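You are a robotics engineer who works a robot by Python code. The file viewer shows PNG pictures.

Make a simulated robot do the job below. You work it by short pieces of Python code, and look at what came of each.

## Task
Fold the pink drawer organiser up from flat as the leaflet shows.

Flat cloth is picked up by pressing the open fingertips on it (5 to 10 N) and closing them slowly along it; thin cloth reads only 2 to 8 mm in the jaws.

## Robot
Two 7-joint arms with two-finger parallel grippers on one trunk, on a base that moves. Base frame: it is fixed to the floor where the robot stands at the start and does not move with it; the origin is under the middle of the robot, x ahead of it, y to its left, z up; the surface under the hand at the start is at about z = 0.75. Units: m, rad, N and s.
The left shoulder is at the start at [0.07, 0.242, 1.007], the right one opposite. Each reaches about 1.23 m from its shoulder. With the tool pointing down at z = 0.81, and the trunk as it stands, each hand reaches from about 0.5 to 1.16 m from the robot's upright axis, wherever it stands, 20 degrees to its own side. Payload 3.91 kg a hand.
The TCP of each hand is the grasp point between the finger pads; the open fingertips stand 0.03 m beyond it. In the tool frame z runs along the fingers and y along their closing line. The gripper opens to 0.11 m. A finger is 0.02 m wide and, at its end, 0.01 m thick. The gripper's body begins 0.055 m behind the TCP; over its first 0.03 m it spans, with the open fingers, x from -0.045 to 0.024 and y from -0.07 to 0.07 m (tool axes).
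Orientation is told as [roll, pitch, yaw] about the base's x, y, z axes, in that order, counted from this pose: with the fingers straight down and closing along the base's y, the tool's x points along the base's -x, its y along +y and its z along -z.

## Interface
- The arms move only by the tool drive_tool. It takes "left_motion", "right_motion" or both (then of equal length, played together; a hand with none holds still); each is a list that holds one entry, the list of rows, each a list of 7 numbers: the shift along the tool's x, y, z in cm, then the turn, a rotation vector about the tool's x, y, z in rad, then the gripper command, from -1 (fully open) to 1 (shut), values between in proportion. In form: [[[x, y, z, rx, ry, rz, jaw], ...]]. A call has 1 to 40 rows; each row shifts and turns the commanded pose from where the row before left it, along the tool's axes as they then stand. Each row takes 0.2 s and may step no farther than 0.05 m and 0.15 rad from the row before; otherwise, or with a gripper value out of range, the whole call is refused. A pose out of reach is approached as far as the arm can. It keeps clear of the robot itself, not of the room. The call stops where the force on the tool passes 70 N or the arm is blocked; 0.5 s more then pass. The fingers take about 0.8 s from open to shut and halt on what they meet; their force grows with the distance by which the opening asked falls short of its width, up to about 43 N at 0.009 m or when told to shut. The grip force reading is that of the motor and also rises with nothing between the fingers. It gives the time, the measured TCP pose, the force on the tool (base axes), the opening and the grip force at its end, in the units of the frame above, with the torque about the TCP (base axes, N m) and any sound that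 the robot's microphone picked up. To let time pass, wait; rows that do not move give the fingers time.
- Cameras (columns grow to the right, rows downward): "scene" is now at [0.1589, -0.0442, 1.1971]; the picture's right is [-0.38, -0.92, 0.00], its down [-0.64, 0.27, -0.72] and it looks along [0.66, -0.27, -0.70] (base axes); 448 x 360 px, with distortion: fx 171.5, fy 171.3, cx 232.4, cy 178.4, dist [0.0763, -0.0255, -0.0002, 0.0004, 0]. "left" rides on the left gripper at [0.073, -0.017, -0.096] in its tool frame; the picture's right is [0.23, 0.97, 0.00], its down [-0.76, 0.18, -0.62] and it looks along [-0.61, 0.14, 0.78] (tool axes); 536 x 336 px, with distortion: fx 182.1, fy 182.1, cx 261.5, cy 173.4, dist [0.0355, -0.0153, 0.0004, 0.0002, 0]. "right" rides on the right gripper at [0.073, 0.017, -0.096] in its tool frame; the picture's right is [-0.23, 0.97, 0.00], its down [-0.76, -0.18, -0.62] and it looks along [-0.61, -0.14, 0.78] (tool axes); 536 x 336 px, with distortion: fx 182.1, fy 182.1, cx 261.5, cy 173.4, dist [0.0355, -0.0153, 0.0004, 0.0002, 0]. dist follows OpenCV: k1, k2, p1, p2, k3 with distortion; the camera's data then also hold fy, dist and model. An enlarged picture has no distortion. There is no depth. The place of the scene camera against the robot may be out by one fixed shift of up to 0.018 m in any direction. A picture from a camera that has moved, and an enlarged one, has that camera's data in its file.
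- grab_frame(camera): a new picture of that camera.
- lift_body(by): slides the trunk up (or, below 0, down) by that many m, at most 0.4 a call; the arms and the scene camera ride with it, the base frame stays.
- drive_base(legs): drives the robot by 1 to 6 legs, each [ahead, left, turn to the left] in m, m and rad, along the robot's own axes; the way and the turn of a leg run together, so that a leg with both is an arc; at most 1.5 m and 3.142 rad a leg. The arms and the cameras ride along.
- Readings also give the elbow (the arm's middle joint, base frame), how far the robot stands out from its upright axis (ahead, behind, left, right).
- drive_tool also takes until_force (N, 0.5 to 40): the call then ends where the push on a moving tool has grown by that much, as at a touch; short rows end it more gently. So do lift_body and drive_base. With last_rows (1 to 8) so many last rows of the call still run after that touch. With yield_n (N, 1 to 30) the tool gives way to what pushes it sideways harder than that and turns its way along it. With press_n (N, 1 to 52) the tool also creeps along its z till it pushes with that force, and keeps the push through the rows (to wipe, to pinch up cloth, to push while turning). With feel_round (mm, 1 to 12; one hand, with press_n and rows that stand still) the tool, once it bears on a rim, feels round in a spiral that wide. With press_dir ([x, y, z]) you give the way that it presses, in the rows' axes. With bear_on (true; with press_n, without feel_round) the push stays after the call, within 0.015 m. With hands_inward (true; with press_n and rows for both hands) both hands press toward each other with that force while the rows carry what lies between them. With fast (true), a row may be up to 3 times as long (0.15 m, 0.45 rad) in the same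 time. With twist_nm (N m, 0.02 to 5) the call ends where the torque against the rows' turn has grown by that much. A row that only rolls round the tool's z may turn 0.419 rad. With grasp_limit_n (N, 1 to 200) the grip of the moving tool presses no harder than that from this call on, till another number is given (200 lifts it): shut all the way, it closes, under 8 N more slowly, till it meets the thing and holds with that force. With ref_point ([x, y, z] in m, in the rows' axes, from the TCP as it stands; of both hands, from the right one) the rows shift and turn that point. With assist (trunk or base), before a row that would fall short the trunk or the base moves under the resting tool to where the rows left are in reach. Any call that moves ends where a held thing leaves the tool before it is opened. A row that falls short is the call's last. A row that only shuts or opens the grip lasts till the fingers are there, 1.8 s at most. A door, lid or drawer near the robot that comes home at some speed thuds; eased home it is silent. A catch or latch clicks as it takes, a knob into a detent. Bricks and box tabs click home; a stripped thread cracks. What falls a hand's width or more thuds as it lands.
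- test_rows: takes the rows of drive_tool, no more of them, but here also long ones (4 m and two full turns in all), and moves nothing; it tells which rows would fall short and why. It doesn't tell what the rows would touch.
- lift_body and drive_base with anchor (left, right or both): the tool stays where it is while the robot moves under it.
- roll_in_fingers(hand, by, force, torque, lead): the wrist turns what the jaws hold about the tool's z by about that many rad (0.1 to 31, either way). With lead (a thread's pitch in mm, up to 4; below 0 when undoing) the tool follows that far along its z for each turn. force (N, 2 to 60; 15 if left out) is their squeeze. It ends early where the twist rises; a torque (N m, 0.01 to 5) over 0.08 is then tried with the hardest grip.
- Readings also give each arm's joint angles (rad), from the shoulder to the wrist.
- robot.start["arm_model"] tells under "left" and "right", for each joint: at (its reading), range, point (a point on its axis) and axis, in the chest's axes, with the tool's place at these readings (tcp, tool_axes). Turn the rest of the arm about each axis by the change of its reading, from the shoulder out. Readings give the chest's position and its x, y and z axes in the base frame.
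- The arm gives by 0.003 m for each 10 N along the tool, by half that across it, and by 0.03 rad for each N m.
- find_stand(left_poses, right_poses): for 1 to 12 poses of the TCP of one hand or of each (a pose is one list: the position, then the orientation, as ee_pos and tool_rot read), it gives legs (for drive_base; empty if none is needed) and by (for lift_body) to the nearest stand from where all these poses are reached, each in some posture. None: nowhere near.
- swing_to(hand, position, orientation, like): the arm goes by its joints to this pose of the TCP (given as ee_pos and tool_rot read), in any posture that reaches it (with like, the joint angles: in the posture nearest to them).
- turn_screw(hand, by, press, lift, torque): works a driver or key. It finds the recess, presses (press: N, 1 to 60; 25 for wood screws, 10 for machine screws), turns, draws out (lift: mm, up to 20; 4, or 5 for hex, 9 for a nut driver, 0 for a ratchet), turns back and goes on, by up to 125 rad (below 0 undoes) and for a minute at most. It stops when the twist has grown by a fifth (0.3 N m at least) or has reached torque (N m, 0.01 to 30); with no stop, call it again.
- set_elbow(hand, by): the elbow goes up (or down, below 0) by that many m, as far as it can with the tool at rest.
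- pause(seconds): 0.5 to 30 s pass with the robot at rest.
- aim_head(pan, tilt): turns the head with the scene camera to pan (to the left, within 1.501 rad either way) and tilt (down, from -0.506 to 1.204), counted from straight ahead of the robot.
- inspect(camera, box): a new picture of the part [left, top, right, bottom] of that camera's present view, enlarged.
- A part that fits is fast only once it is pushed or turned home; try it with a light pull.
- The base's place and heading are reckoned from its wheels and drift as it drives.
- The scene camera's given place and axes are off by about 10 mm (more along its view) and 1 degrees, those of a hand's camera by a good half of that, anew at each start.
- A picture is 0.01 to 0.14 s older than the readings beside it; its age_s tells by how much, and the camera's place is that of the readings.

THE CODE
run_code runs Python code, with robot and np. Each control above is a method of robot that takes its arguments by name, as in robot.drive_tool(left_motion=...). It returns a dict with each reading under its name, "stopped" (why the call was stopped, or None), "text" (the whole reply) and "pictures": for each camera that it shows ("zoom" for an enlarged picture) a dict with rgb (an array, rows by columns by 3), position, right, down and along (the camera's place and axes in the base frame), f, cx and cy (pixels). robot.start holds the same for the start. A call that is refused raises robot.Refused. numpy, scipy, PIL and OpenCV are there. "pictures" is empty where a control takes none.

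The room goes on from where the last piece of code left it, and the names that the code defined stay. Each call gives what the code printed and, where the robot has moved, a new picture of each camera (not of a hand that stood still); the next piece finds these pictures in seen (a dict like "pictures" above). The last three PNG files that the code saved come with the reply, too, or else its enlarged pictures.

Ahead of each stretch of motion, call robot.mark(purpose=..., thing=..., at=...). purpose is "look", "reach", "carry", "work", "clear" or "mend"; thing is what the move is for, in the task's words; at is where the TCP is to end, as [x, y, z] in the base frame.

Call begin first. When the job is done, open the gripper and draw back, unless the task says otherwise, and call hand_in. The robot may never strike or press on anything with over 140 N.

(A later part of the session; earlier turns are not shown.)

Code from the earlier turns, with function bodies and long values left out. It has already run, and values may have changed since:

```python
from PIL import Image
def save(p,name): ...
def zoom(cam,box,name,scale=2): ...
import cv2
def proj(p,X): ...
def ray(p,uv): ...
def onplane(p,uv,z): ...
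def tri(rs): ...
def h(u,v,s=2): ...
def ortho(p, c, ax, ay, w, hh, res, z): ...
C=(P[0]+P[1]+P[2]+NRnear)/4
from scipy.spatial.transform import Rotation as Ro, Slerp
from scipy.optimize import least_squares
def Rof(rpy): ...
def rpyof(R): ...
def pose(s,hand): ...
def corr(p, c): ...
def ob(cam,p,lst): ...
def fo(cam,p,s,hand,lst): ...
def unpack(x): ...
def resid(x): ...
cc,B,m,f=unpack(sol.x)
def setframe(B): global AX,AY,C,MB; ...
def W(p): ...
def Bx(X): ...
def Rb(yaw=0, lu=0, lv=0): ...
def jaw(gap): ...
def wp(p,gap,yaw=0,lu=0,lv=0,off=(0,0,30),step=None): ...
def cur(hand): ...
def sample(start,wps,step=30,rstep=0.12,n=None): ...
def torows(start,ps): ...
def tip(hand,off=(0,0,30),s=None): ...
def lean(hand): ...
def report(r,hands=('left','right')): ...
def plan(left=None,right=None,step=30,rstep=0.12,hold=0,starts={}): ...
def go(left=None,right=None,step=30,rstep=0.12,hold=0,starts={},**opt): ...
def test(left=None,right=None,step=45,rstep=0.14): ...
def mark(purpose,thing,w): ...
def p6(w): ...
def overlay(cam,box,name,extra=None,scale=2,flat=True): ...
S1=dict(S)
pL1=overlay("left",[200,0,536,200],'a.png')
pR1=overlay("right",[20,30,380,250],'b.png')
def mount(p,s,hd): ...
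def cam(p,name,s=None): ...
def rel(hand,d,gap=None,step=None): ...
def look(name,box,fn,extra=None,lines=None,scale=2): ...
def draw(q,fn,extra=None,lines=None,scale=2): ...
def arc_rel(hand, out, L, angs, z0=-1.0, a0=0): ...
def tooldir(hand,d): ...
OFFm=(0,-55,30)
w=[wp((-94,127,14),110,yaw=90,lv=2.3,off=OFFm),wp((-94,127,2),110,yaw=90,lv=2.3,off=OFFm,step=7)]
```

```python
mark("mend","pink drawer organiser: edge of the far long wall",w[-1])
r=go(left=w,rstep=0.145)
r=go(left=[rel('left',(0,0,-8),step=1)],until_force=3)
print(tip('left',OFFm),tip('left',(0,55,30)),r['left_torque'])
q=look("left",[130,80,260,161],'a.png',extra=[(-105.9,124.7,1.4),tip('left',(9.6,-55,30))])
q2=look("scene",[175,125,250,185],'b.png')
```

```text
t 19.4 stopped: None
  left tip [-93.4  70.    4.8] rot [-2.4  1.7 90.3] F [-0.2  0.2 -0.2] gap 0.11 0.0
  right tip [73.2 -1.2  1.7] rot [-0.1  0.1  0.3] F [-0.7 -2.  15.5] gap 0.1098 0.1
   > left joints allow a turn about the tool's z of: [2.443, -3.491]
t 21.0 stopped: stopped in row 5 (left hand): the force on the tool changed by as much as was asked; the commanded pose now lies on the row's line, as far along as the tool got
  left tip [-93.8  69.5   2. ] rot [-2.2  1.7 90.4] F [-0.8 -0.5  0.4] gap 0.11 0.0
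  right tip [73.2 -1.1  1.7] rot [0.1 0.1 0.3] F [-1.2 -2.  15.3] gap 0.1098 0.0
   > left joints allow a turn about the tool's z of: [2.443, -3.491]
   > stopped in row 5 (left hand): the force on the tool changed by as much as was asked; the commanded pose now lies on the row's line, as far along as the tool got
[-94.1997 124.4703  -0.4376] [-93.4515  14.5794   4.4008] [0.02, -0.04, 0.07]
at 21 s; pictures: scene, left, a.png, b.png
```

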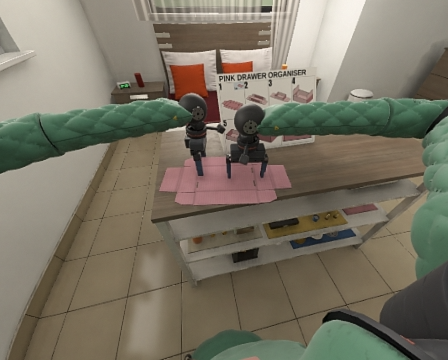

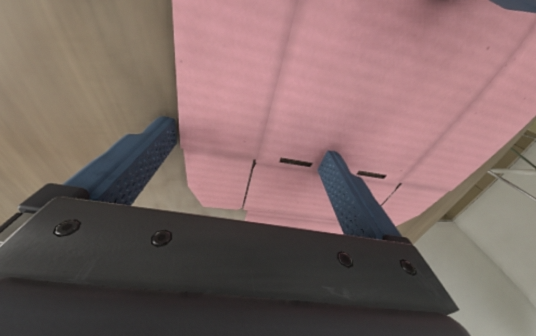

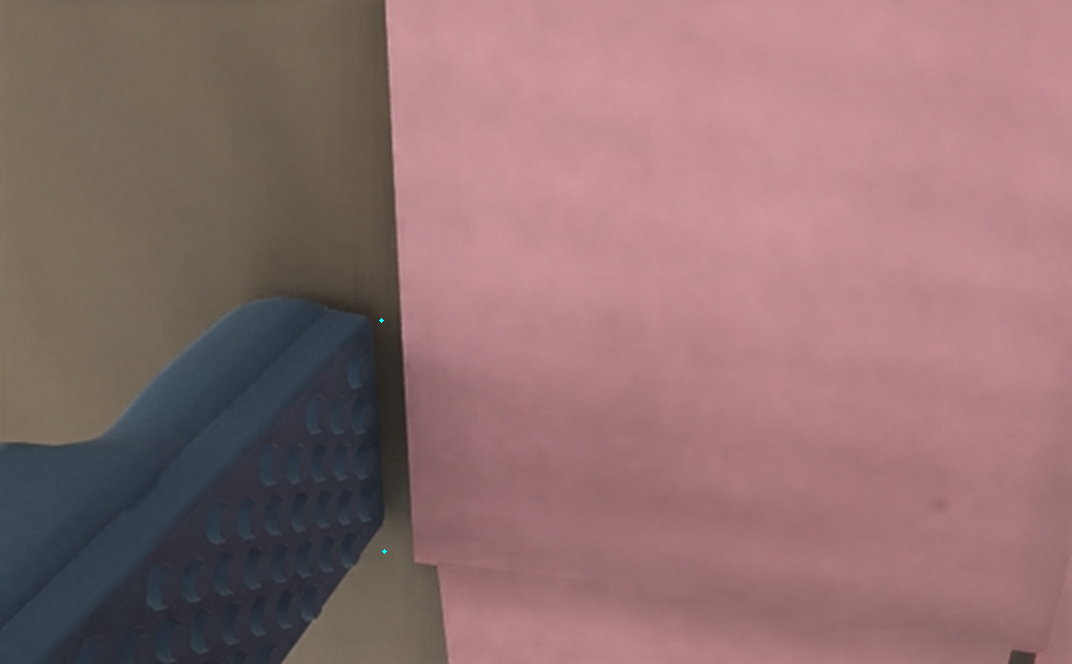

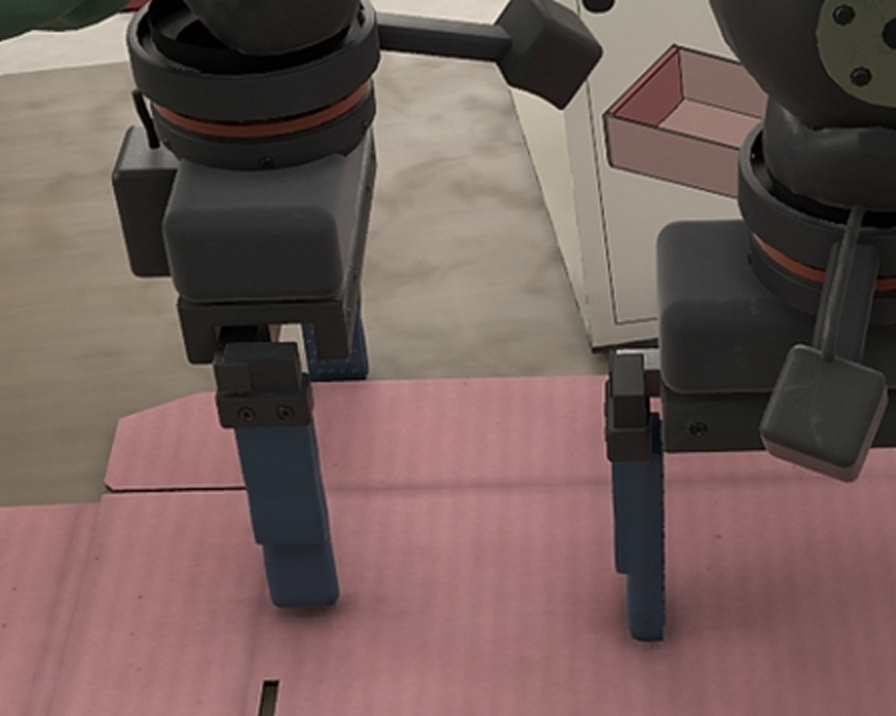

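```python
w=[rel('left',(0,-1.5,0.1),step=50),rel('left',(0,-3,0.1),step=50),rel('left',(0,-4,0.1),step=50),rel('left',(0,-4,0.1),step=50),rel('left',(0,-4,0.1),step=50)]
w+=[rel('left',(0,-4-z*z/115,z),step=50) for z in (0.8,2,3.5,5.5,8)]
mark("work","pink drawer organiser: fold the far long wall up",wp((-94,45,40),50,yaw=90,off=(0,-25,30)))
r=go(left=w,hold=3,press_n=7,press_dir=tooldir('left',(0,-1,0)))
print(tip('left',OFFm),r['left_torque'])
q=look("left",[130,80,260,161],'a.png')
q2=look("scene",[175,125,250,185],'b.png')
```

```text
t 23.9 stopped: None
  left tip [-94.6  63.   10. ] rot [-2.2  1.7 90.5] F [-1.8  5.  -2.7] gap 0.11 0.8
  right tip [73.4 -1.5  1.7] rot [-0.1 -0.1  0.7] F [-0.1 -2.6 16.5] gap 0.1098 0.1
   > left_mean force: [5.5, -0.8, -2.28]
   > right_mean force: [-3.09, 1.24, 15.73]
   > left joints allow a turn about the tool's z of: [2.443, -3.491]
[-95.0596 117.9834   7.5624] [0.01, -0.06, 0.11]
at 24 s; pictures: scene, left, a.png, b.png
```

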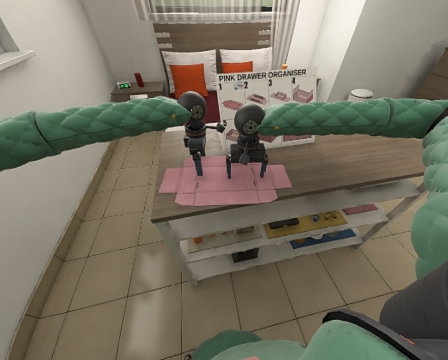

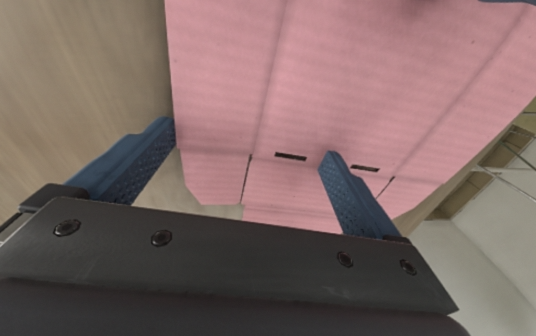

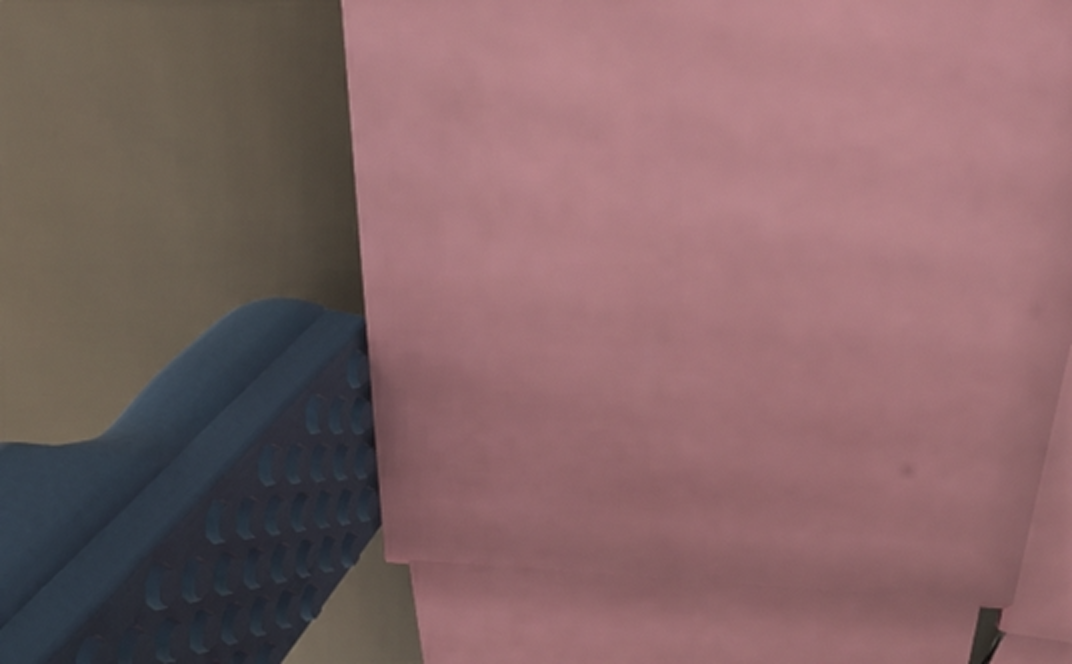

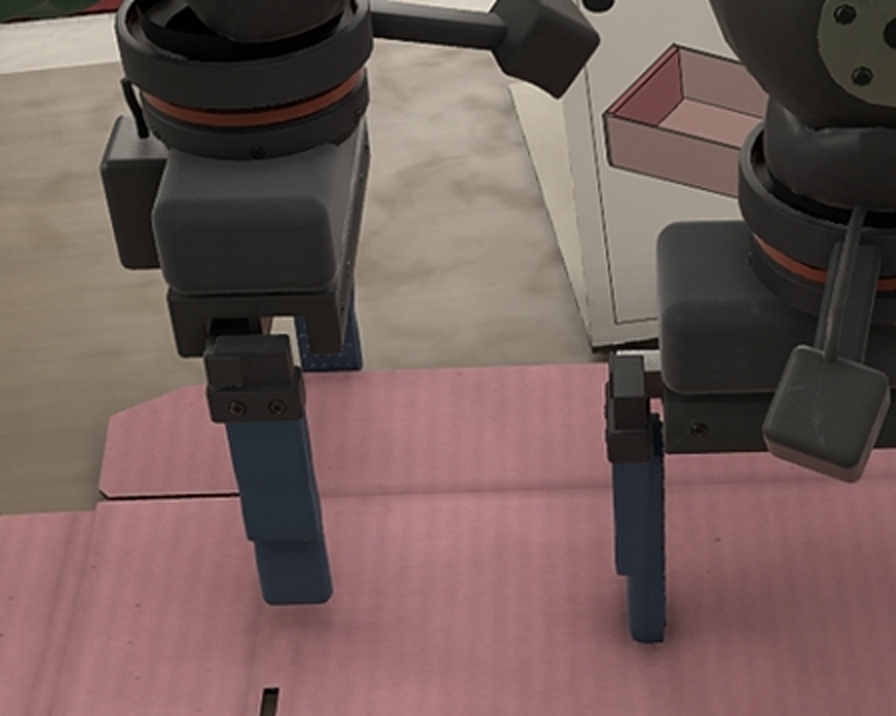

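```python
r=go(right=[rel('right',(0,0,0))],hold=1,press_n=28,bear_on=True)
w=arc_rel('left',(0,1,0),57.5,[10,13,17,21,26,31,36,41],z0=0,a0=8)
r=go(left=w,hold=3,press_n=7.5,press_dir=tooldir('left',(0,-1,-0.1)))
print(tip('left',OFFm),r['left_torque'])
q=look("left",[100,30,400,215],'a.png')
q2=look("scene",[170,115,290,210],'b.png')
```

```text
t 24.6 stopped: None
  left tip [-94.6  62.9  10.2] rot [-2.   1.8 90.5] F [-0.7  6.8 -2. ] gap 0.11 0.2
  right tip [73.3 -1.6  1.6] rot [ 0.  -0.1  0.7] F [ 0.8 -1.7 27.9] gap 0.1098 0.0
   > left_mean force: [6.54, -1.06, -2.31]
   > right_mean force: [-3.39, -1.67, 24.59]
   > right joints allow a turn about the tool's z of: [4.538, -1.222]
t 27.1 stopped: None
  left tip [-94.5  48.3  39.6] rot [-2.   1.8 90.1] F [-0.2 -0.2 -0.2] gap 0.11 0.1
  right tip [73.3 -1.6  1.6] rot [ 0.  -0.1  0.7] F [ 0.7 -2.8 26.9] gap 0.1098 0.0
   > left_mean force: [-0.22, 0.21, 0.01]
   > right_mean force: [-2.35, 0.14, 27.62]
   > left joints allow a turn about the tool's z of: [2.443, -3.491]
[-94.5989 103.2436  37.2694] [-0.02, 0.01, 0.0]
at 27 s; pictures: scene, left, a.png, b.png
```

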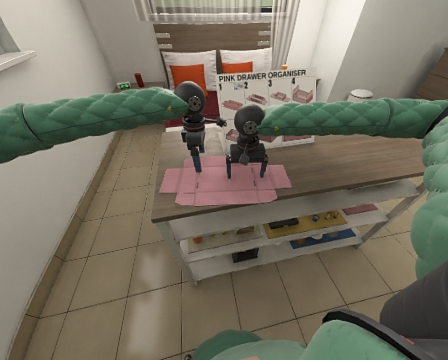

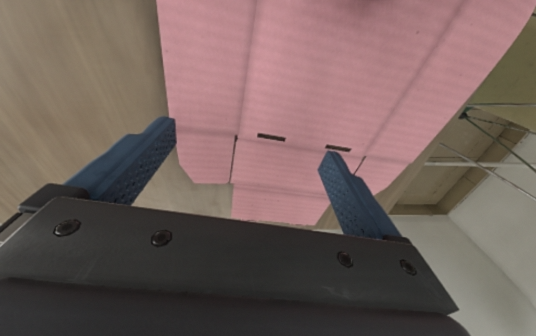

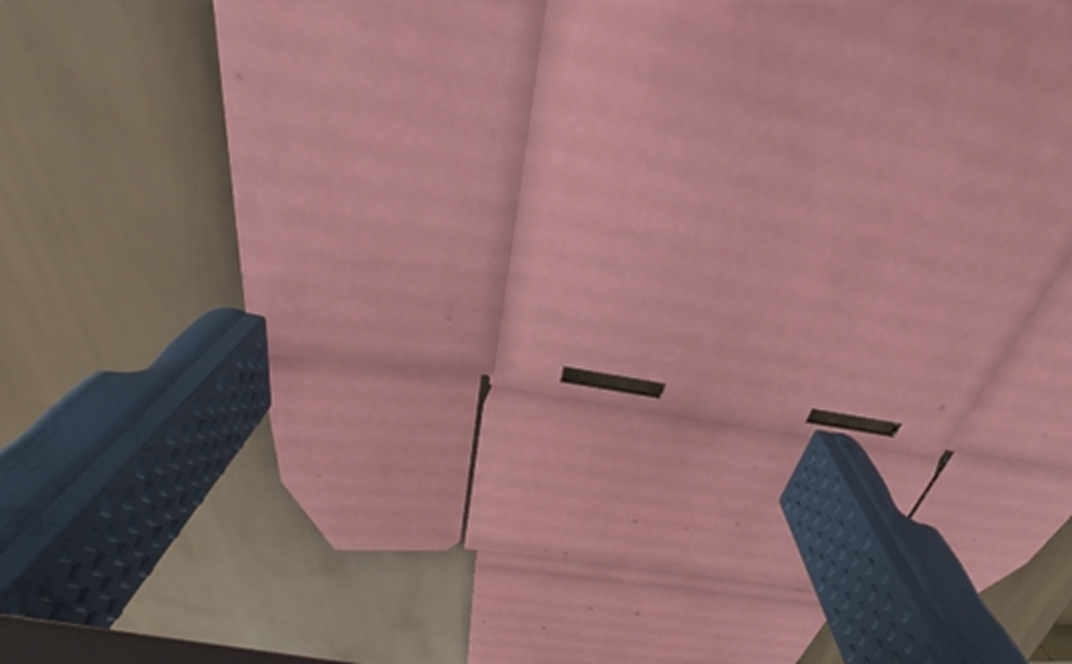

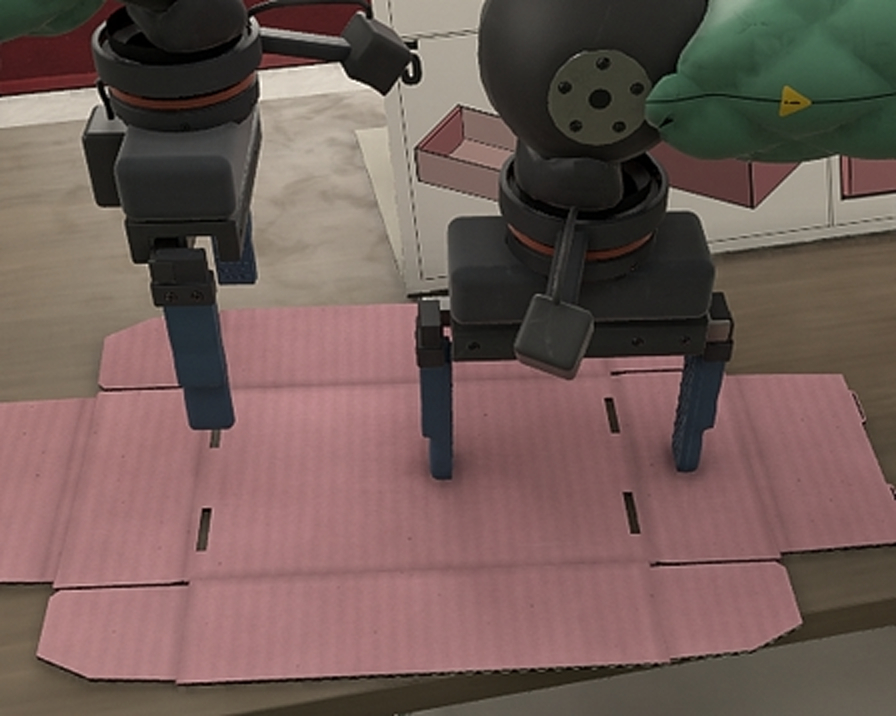

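```python
qa,qb=q,q2
def grid(o,c,w,hh,res,stepmm=10):
    o=o.copy()
    for u in range(-300,301,stepmm):
        x=int((u-c[0])/1000/res+w/res/2)
        if 0<=x<o.shape[1]: cv2.line(o,(x,0),(x,12),(0,0,0),1); cv2.putText(o,str(u),(x-14,24),0,0.35,(0,0,0),1)
        y=int(hh/res/2-(u-c[1])/1000/res)
        if 0<=y<o.shape[0]: cv2.line(o,(0,y),(12,y),(0,0,0),1); cv2.putText(o,str(u),(14,y+4),0,0.35,(0,0,0),1)
    return o
c=(-165,85)
o=ortho(corr(pL1,cc['left']),W((*c,0)),AX,AY,0.16,0.10,0.000125,C[2])
o=cv2.convertScaleAbs(o,alpha=2,beta=-150) if False else o
Image.fromarray(grid(o,c,0.16,0.10,0.000125)).save('a.png')
c=(165,-55)
o=ortho(cam(pR1,'right',S1),W((*c,0)),AX,AY,0.16,0.10,0.000125,C[2])
Image.fromarray(grid(o,c,0.16,0.10,0.000125)).save('b.png')
```

```text
at 27 s; pictures: a.png, b.png
```

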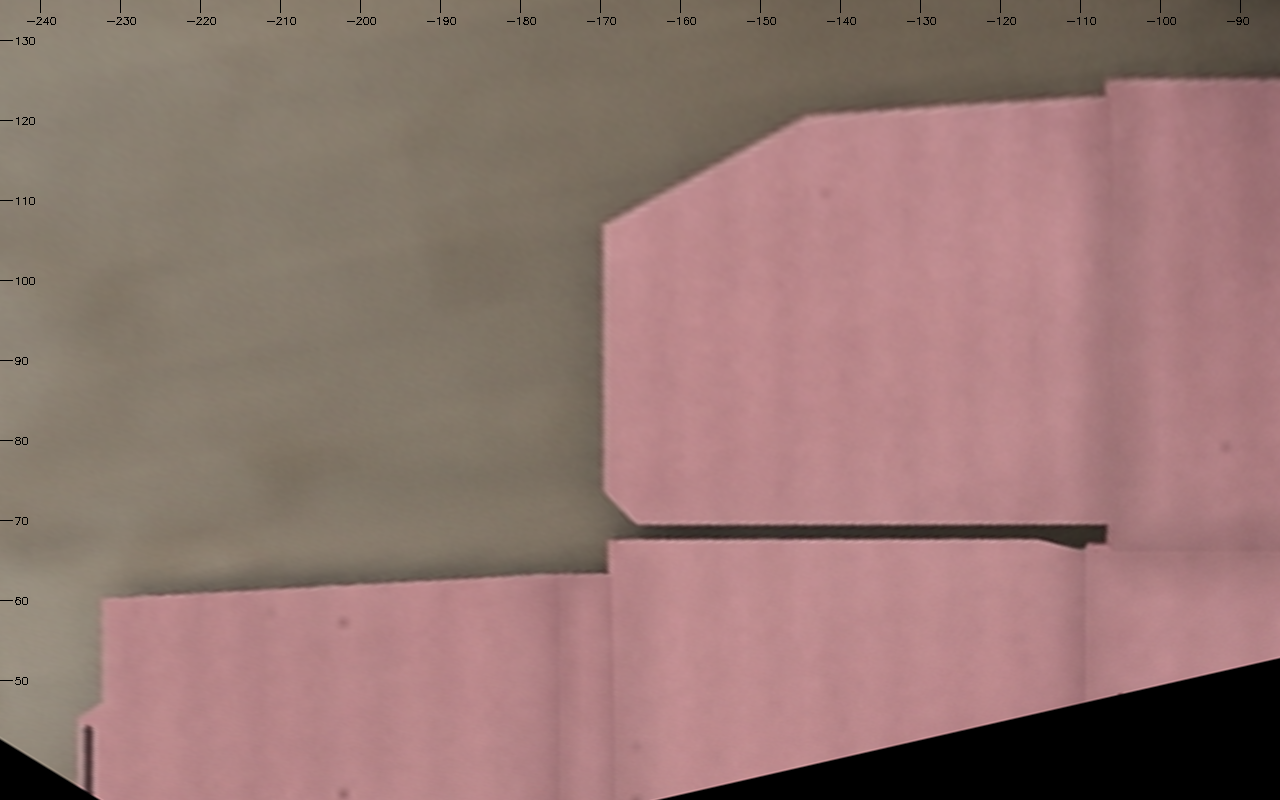

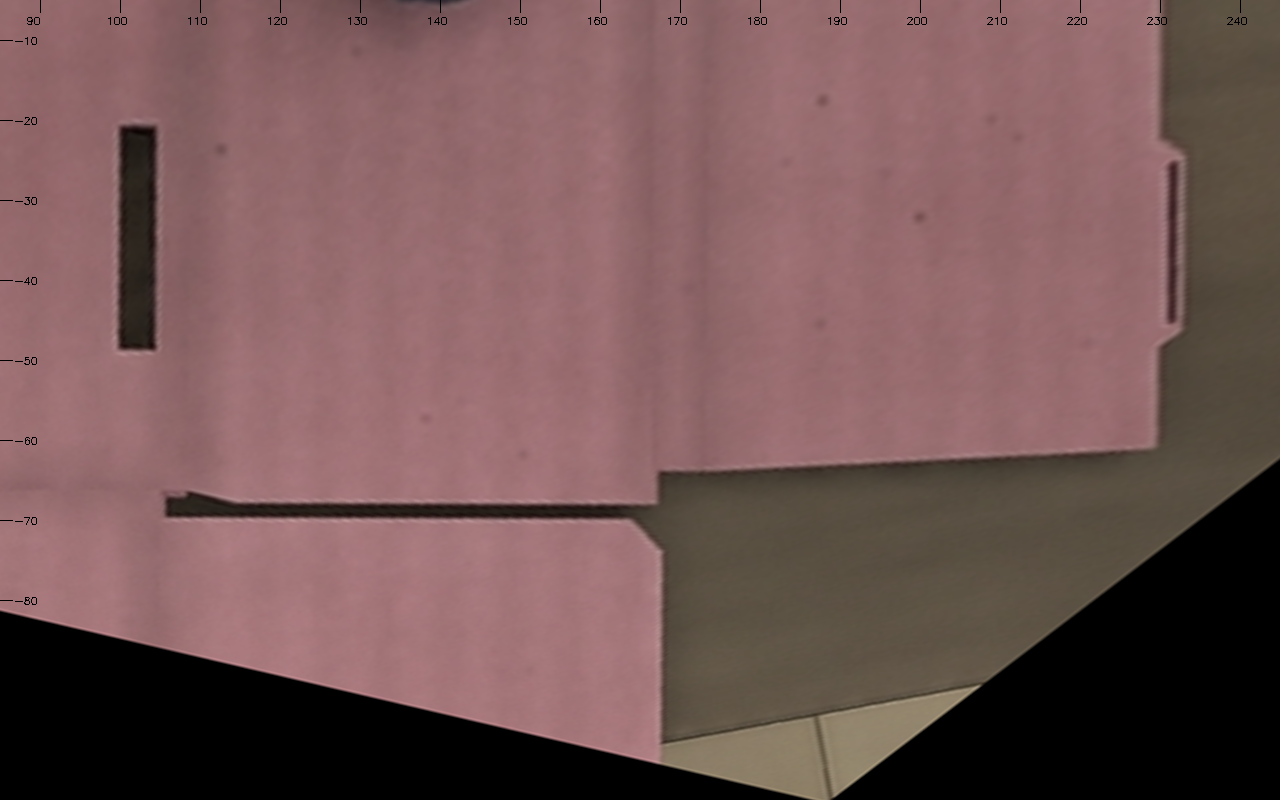

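```python
TH=2.7; VH=66.2; UE=105.5; UH=108.3; U2=166.8; U3=173.2; U4=229.7
ST=dict(far=0,near=0,eFL=0,eNL=0,eFR=0,eNR=0,L1=0,L2=0,L3=0,R1=0,R2=0,R3=0)
def fold(p,axis,s,hp,a):
    p=np.array(p,float); a=np.radians(a); d=s*p[axis]-hp; z=p[2]+TH/2
    p[axis]=s*(hp+d*np.cos(a)-z*np.sin(a)); p[2]=d*np.sin(a)+z*np.cos(a)-TH/2; return p
def M3(p,st):
    u,v=p[0],p[1]; P=np.array([u,v,p[2] if len(p)>2 else 0.]); su=np.sign(u); sv=np.sign(v); sd='R' if u>0 else 'L'
    if abs(v)>68.5:
        if abs(u)>106.5: P=fold(P,0,su,UE,st['e'+('F' if v>0 else 'N')+sd])
        return fold(P,1,sv,VH,st['far' if v>0 else 'near'])
    if abs(u)>U3+0.1: P=fold(P,0,su,U3,st[sd+'3'])
    if abs(u)>U2+1.0: P=fold(P,0,su,U2,st[sd+'2'])
    if abs(u)>UH+0.1: P=fold(P,0,su,UH,st[sd+'1'])
    return P
def polys():
    L=[[(-UH,-VH),(UH,-VH),(UH,VH),(-UH,VH)]]
    for sv in (-1,1):
        L.append([(-105.9,sv*VH),(105.9,sv*VH),(105.9,sv*124.7),(-105.9,sv*124.7)])
        for su in (-1,1):
            L.append([(su*a,sv*b) for a,b in [(105.9,69.5),(163.8,69.5),(167.8,73.5),(167.8,106.7),(142.6,120.4),(105.9,122.6)]])
            L.append([(su*a,sv*b) for a,b in [(99.8,21.2),(104.4,21.2),(104.4,48.9),(99.8,48.9)]])
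            L.append([(su*a,sv*b) for a,b in [(U4,22.5),(233,24.5),(233,46),(U4,48)]])
    for su in (-1,1):
        L.append([(su*UH,-VH),(su*167.5,-67.8),(su*167.5,67.8),(su*UH,VH)])
        L.append([(su*U3,-63.7),(su*U4,-60.7),(su*U4,60.7),(su*U3,63.7)])
    return L
def wire(st=None): return [[M3(p,st or ST) for p in L] for L in polys()]
def F(n,su,sv,z=0): return (su*m[n][0]*1000,sv*m[n][1]*1000,z)
def fit(views,free,update=True,campos=1.0):
    def res(x):
        st=dict(ST); st.update(dict(zip(free,x[3:3+len(free)]))); r=[]
        Rz=Ro.from_euler('z',x[2],degrees=True).as_matrix()
        for i,(q,lst) in enumerate(views):
            dc=x[3+len(free)+3*i:][:3]
            for p,uv in lst:
                X=W(Rz@M3(p,st)+np.array([x[0],x[1],0])+dc); r+=list((proj(q,X)[0]-h(*uv))/0.8)
            r+=list(dc/campos)
        r+=[(x[3+i]-ST[k])/200 for i,k in enumerate(free)]
        return np.array(r)
    s=least_squares(res,np.r_[0,0,0,[ST[k] for k in free],np.zeros(3*len(views))])
    sd=np.sqrt(np.diag(np.linalg.pinv(s.jac.T@s.jac)))
    print('shift',s.x[:3].round(2),{k:(round(s.x[3+i],1),round(sd[3+i],1)) for i,k in enumerate(free)},'cam',s.x[3+len(free):].round(1),'rms',np.sqrt(np.mean(s.fun**2)).round(2),np.abs(s.fun).max().round(1))
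    if update:
        ST.update(dict(zip(free,s.x[3:3+len(free)])))
        c=W((s.x[0],s.x[1],0)); setframe([c[0],c[1],c[2],np.arctan2(AY[1],AY[0])+np.radians(s.x[2])])
    return s
C0,MB0=C.copy(),MB.copy()
s=fit([(qa,[(F('so',-1,1),(562,375)),(F('si',-1,1),(663,390)),(F('si',-1,-1),(809,415)),(F('so',-1,-1),(897,430)),(F('A',-1,1),(335,549)),(F('B',-1,1),(281,482))]),
(qb,[(F('so',1,1),(608,398)),(F('si',1,1),(614,433)),(F('si',1,-1),(627,492)),(F('so',1,-1),(635,533)),(F('si',-1,-1),(207,508)),(F('so',-1,-1),(202,550)),(F('A',-1,1),(105,338)),(F('B',-1,1),(156,318)),(F('A',-1,-1),(38,656)),(F('I',1,1),(842,375)),(F('A',1,-1),(802,622)),(F('W',-1,-1),(177,684))])],['far'])
draw(qa,'a.png',lines=wire()); draw(qb,'b.png',lines=wire())
print(M3(F('W',-1,1),ST),M3(F('W',-1,1,-TH),ST),tip('left',OFFm))
```

```text
shift [-0.02 -3.16  1.44] {'far': (np.float64(9.7), np.float64(0.7))} cam [ 0.  -0.7  0.9 -0.   0.7 -0.3] rms 0.43 1.3
[-105.9039  123.6179    9.822 ] [-105.9039  124.0723    7.1605] [-91.8802 108.7414  37.2694]
at 27 s; pictures: a.png, b.png
```

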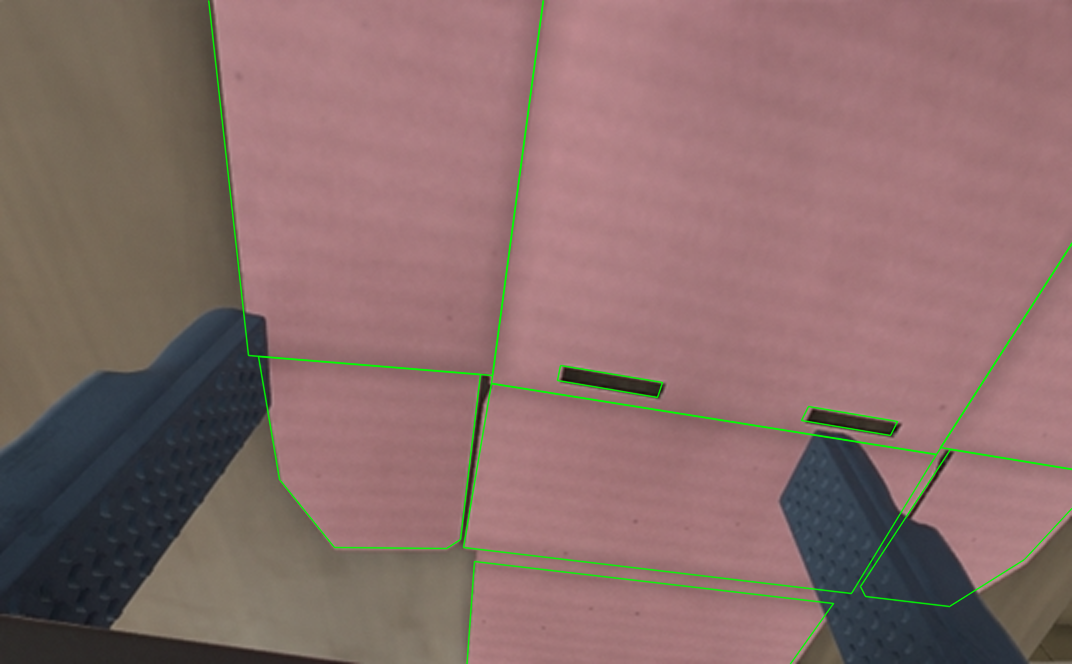

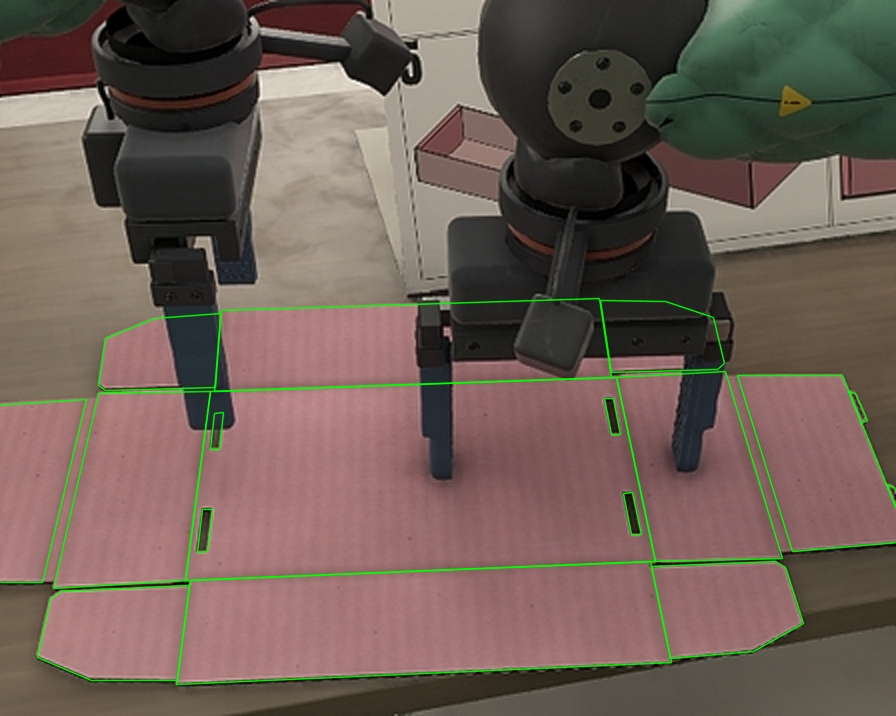

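```python
DZ=1.5
def wallpt(sv,phi,r=58.5):
    a=np.radians(phi); return np.array([sv*(VH+r*np.cos(a)+TH/2*np.sin(a)), r*np.sin(a)-TH/2*np.cos(a)-TH/2+DZ])
def wallwp(sv,phi,s,beta,gap=110,u=-92,step=None,out=0):
    # pad of the outer finger on the long wall; s: overlap of pad and wall
    if beta+phi<=90: p=wallpt(sv,phi); off=(0,-sv*gap/2,30-s)
    else: p=wallpt(sv,phi,58.5-s); off=(0,-sv*gap/2,30)
    return wp((u,p[0]+sv*out,p[1]),gap,yaw=90,lv=sv*beta,off=off,step=step)
w=[wp((-92,127,26),110,yaw=90,lv=15,off=OFFm,step=12),wallwp(1,9.7,5.5,25,out=6,step=8)]
print(Bx(w[-1]['t']+w[-1]['R']@np.array(OFFm)/1000))
mark("mend","pink drawer organiser: under the far long wall's edge",w[-1])
r=go(left=w)
print(tip('left',OFFm))
q=look("left",[130,80,260,161],'a.png',lines=wire())
```

```text
[-92.     127.7667   3.6912]
t 28.7 stopped: None
  left tip [-92.5  76.8  28.2] rot [-19.7  19.5  88.4] F [ 0.1  0.7 -0.4] gap 0.11 0.0
  right tip [73.3 -0.3  1.6] rot [-0.1  0.1 -0.8] F [ 0.8 -1.1 27.8] gap 0.1099 0.1
   > left joints allow a turn about the tool's z of: [2.443, -4.189]
[-92.388  126.6075   4.9314]
at 29 s; pictures: scene, left, a.png
```

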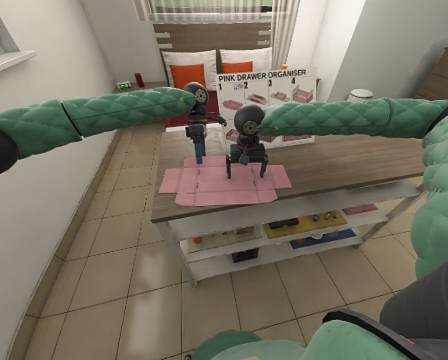

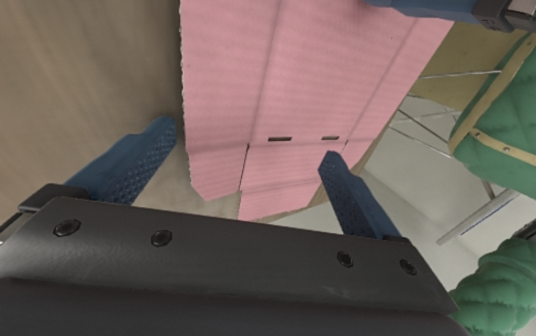

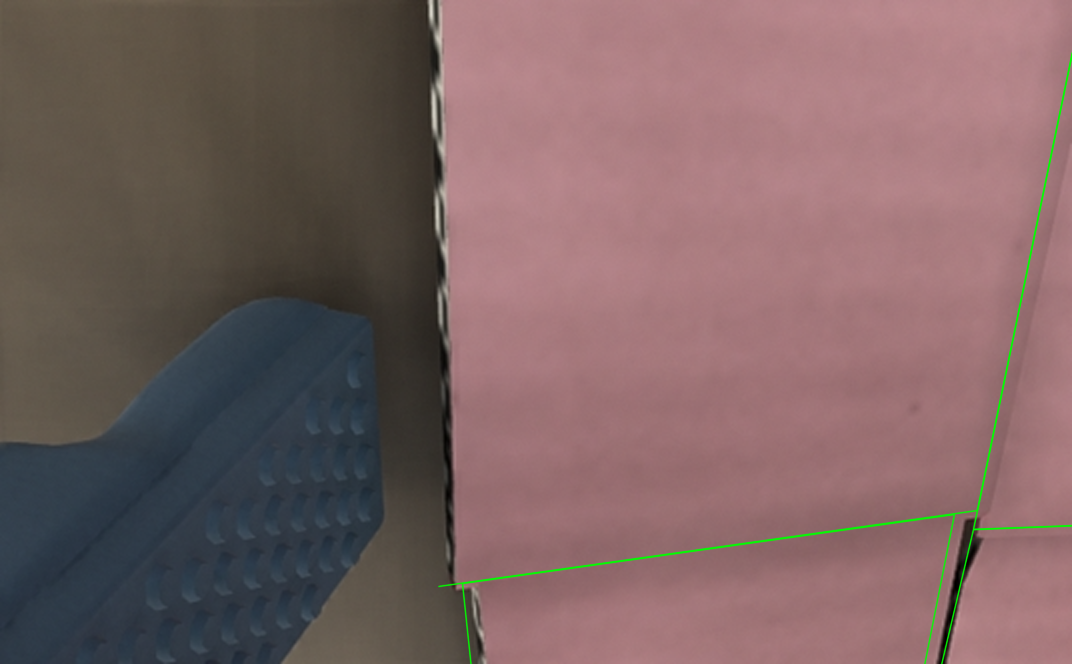

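```python
def blend(hand,b,k=0.4):
    c=cur(hand); rv=Ro.from_matrix(b['R'].T@c['R']).as_rotvec()
    return dict(t=b['t']+k*(c['t']-b['t']),R=b['R']@Ro.from_rotvec(rv*k).as_matrix(),g=b['g'],step=None)
st=blend('left',w[-1])
w=[wallwp(1,9.7,6.5,25,out=2),wallwp(1,10,6.5,25,out=-0.5)]+[wallwp(1,ph,s,25,out=-1) for ph,s in [(12,6.5),(16,6.5),(21,6.7),(27,7),(34,7.5),(42,8.5),(51,10),(60,11.5)]]
mark("work","pink drawer organiser: fold the far long wall up",wallwp(1,112,14,0))
r=go(left=w,hold=2,starts={'left':st})
print(tip('left',OFFm),Bx(w[-1]['t']+w[-1]['R']@np.array(OFFm)/1000))
qa=look("left",[100,30,400,215],'a.png')
qb=look("scene",[170,115,290,210],'b.png')
```

```text
t 31.2 stopped: None
  left tip [-91.   41.6  62.2] rot [-19.4  19.2  88.5] F [0.8 4.  0.5] gap 0.11 0.3
  right tip [71.7 -0.3  1.6] rot [-0.1  0.1 -0.6] F [-0.3 -4.1 28.5] gap 0.1099 0.1
   > left_mean force: [4.04, -1.77, 0.22]
   > right_mean force: [-3.48, 0.86, 27.09]
   > left joints allow a turn about the tool's z of: [2.443, -4.189]
[-91.0167  91.6548  39.2929] [-92.      90.759   39.7149]
at 31 s; pictures: scene, left, a.png, b.png
```

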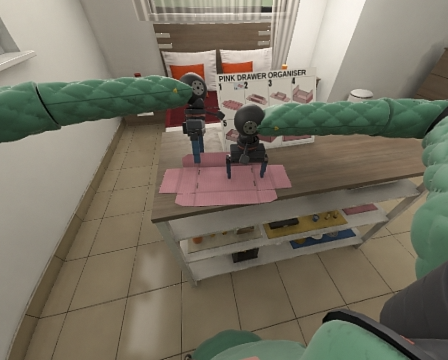

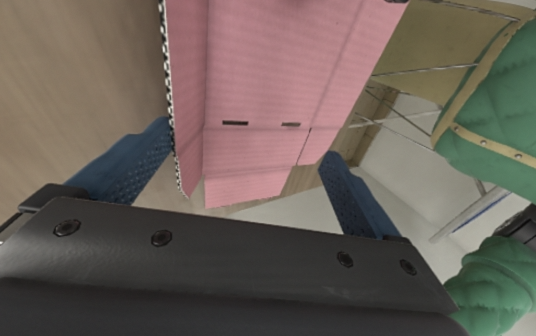

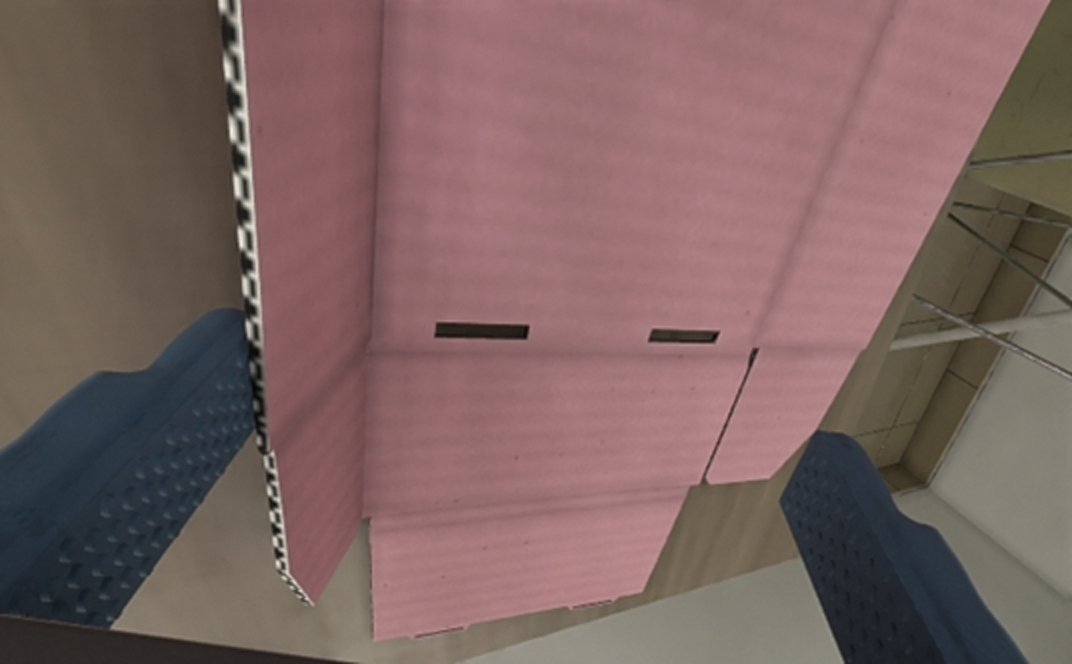

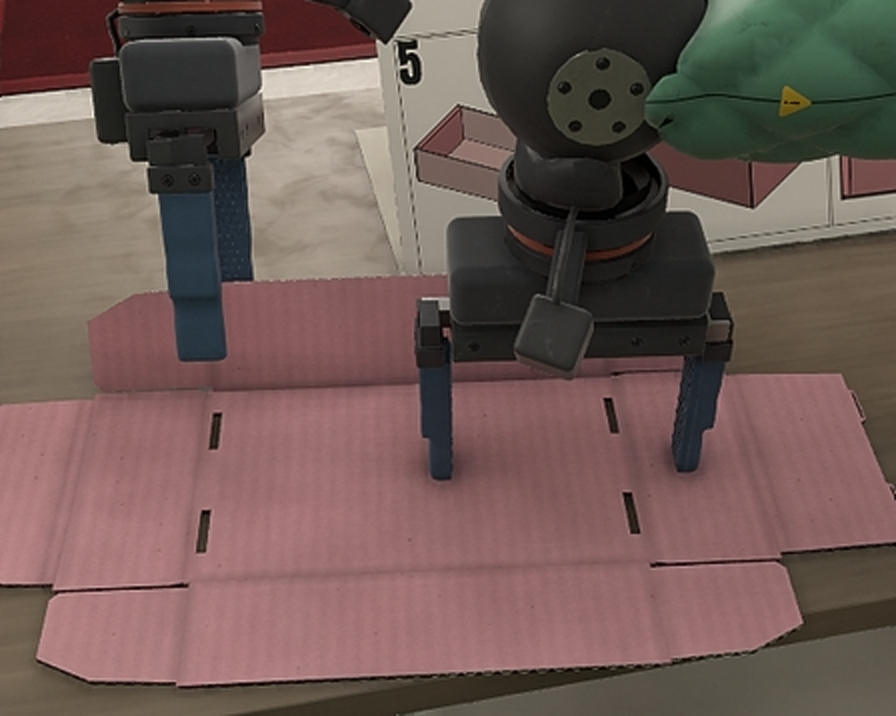

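```python
st=w[-1]
w=[wallwp(1,ph,s,b,out=-0.7) for ph,s,b in [(69,12,20),(78,12,12),(87,12,5),(96,12,0),(104,12,0),(110,12,0),(112,12,0)]]
r=go(left=w,hold=3,starts={'left':st})
qa=look("left",[100,30,400,215],'a.png',lines=wire(dict(ST,far=112)))
st=w[-1]
w=[wallwp(1,ph,12,0) for ph in (106,99,92)]
r=go(left=w,hold=3,starts={'left':st})
qb=look("left",[100,30,400,215],'b.png',lines=wire(dict(ST,far=92)))
qc=look("scene",[170,115,290,210],'c.png',lines=wire(dict(ST,far=92)))
```

```text
t 33.5 stopped: None
  left tip [-90.1  -5.6  44. ] rot [ 0.2 -0.3 90.2] F [-1.2  3.3  2.1] gap 0.11 0.1
  right tip [71.7 -0.3  1.6] rot [-0.1  0.1 -0.6] F [-0.5 -3.9 27.7] gap 0.1099 0.0
   > left_mean force: [3.58, -0.52, 1.48]
   > right_mean force: [-3.36, 0.89, 27.52]
   > left joints allow a turn about the tool's z of: [2.618, -3.316]
t 34.8 stopped: None
  left tip [-91.6  10.   45.5] rot [ 0.2 -0.1 90.2] F [-1.5  3.   0.7] gap 0.11 0.0
  right tip [71.7 -0.3  1.6] rot [-0.1  0.1 -0.6] F [ 1.4 -3.4 26.9] gap 0.1099 0.1
   > left_mean force: [2.54, -0.08, 0.52]
   > right_mean force: [-3.75, 0.6, 28.14]
   > left joints allow a turn about the tool's z of: [2.618, -3.316]
at 35 s; pictures: scene, left, a.png, b.png, c.png
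```

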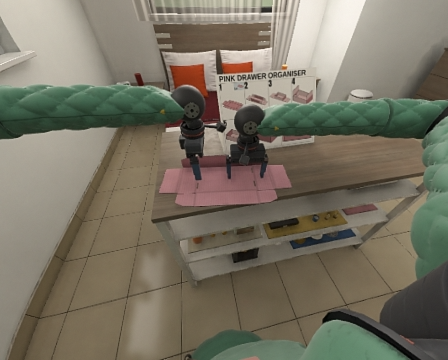

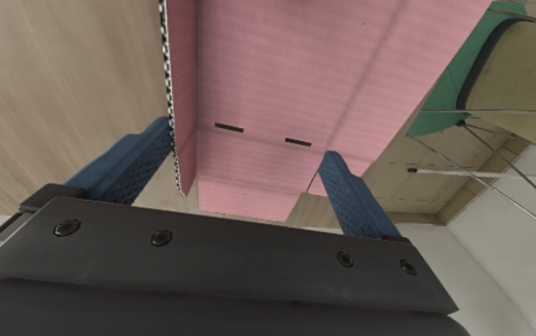

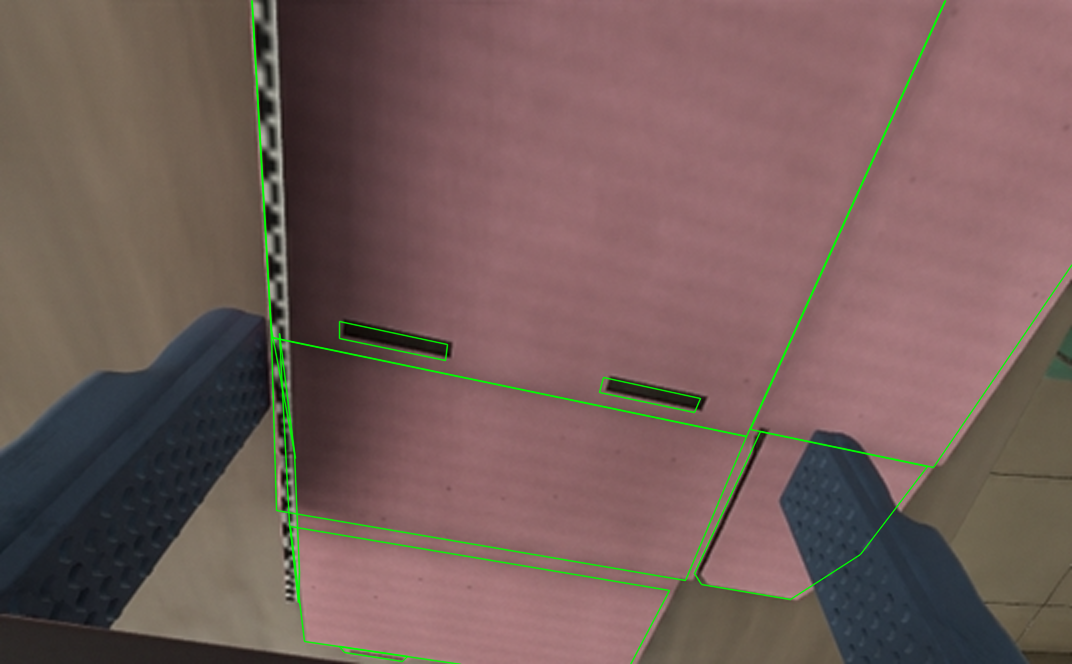

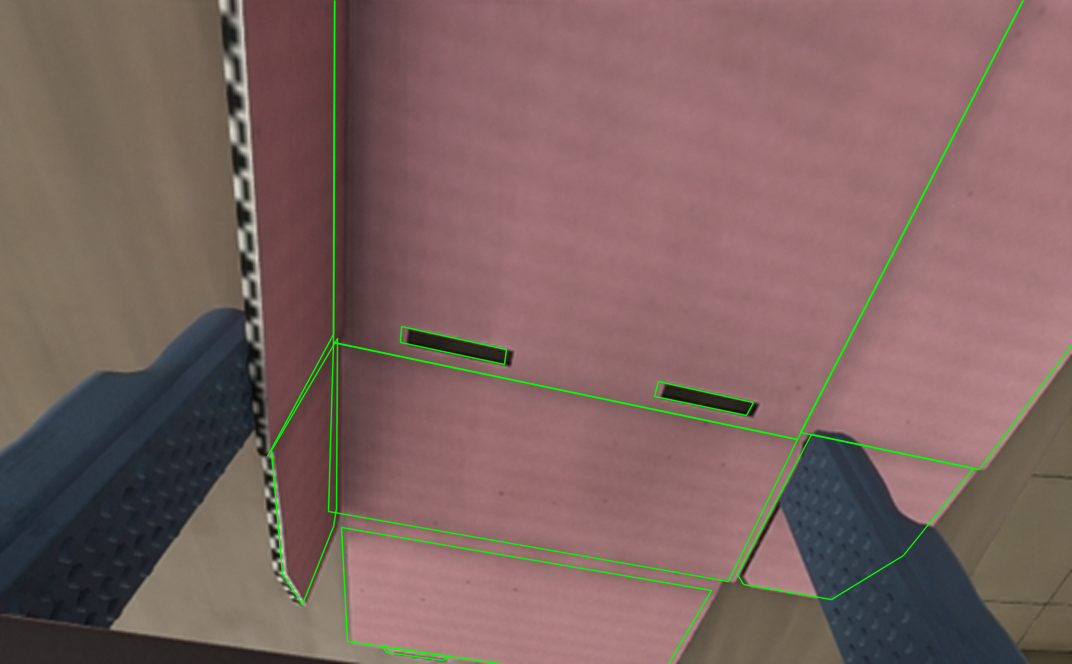

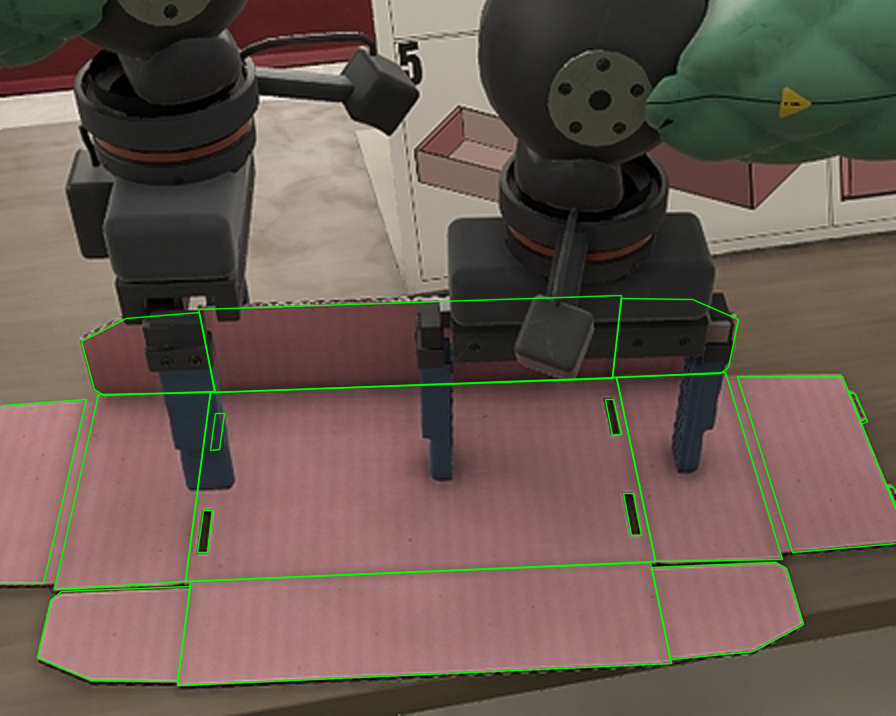

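```python
def meanF(r,hd): 
    return np.array(r[hd+'_mean force'])@MB
def Tof(r,sv,phi):
    Fm=meanF(r,'left'); a=np.radians(phi); return round(sv*Fm[1]*np.sin(a)-Fm[2]*np.cos(a),2)
st=w[-1]
w=[wallwp(1,ph,12,0,u=-93) for ph in (102,114,126,137,145,150)]
mark("work","pink drawer organiser: crease the far long wall",w[-1])
r=go(left=w,hold=4,starts={'left':st}); print('T',Tof(r,1,150))
qa=look("scene",[170,115,290,210],'a.png',lines=wire(dict(ST,far=150)))
r=robot.pause(seconds=1.0); report(r); print('T',Tof(r,1,150))
st=w[-1]
w=[wallwp(1,ph,12,0,u=-93) for ph in (143,132,120)]
r=go(left=w,hold=4,starts={'left':st}); print('T',Tof(r,1,120))
qb=look("left",[100,30,400,215],'b.png',lines=wire(dict(ST,far=120)))
```

```text
t 36.9 stopped: None
  left tip [-92.2 -26.   28.6] rot [ 1.  -1.3 90.2] F [0.  9.3 7. ] gap 0.11 0.4
  right tip [71.7 -0.3  1.6] rot [-0.1  0.1 -0.6] F [ 0.9 -4.4 28.2] gap 0.1099 0.0
   > left_mean force: [8.94, -3.45, 8.45]
   > right_mean force: [-3.77, 1.14, 27.94]
   > left joints allow a turn about the tool's z of: [2.618, -3.316]
T 12.11
t 38.3 stopped: None
  left tip [-92.3 -26.4  28.3] rot [ 1.  -1.1 90.2] F [0.1 7.9 6.6] gap 0.11 0.4
  right tip [71.7 -0.3  1.6] rot [-0.1  0.1 -0.6] F [ 0.7 -3.7 27.9] gap 0.1099 0.0
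   > left_mean force: [7.21, -2.7, 7.27]
   > right_mean force: [-3.32, 1.21, 27.37]
T 10.14
t 39.7 stopped: None
  left tip [-93.3 -10.1  42.1] rot [ 0.  -0.1 90.3] F [-0.2  3.2  0.7] gap 0.11 0.0
  right tip [71.7 -0.3  1.6] rot [-0.1  0.1 -0.6] F [ 0.4 -3.7 27. ] gap 0.1099 0.0
   > left_mean force: [2.06, -0.22, 0.16]
   > right_mean force: [-3.76, 0.26, 27.92]
   > left joints allow a turn about the tool's z of: [2.618, -3.316]
T 1.83
at 40 s; pictures: scene, left, a.png, b.png
```

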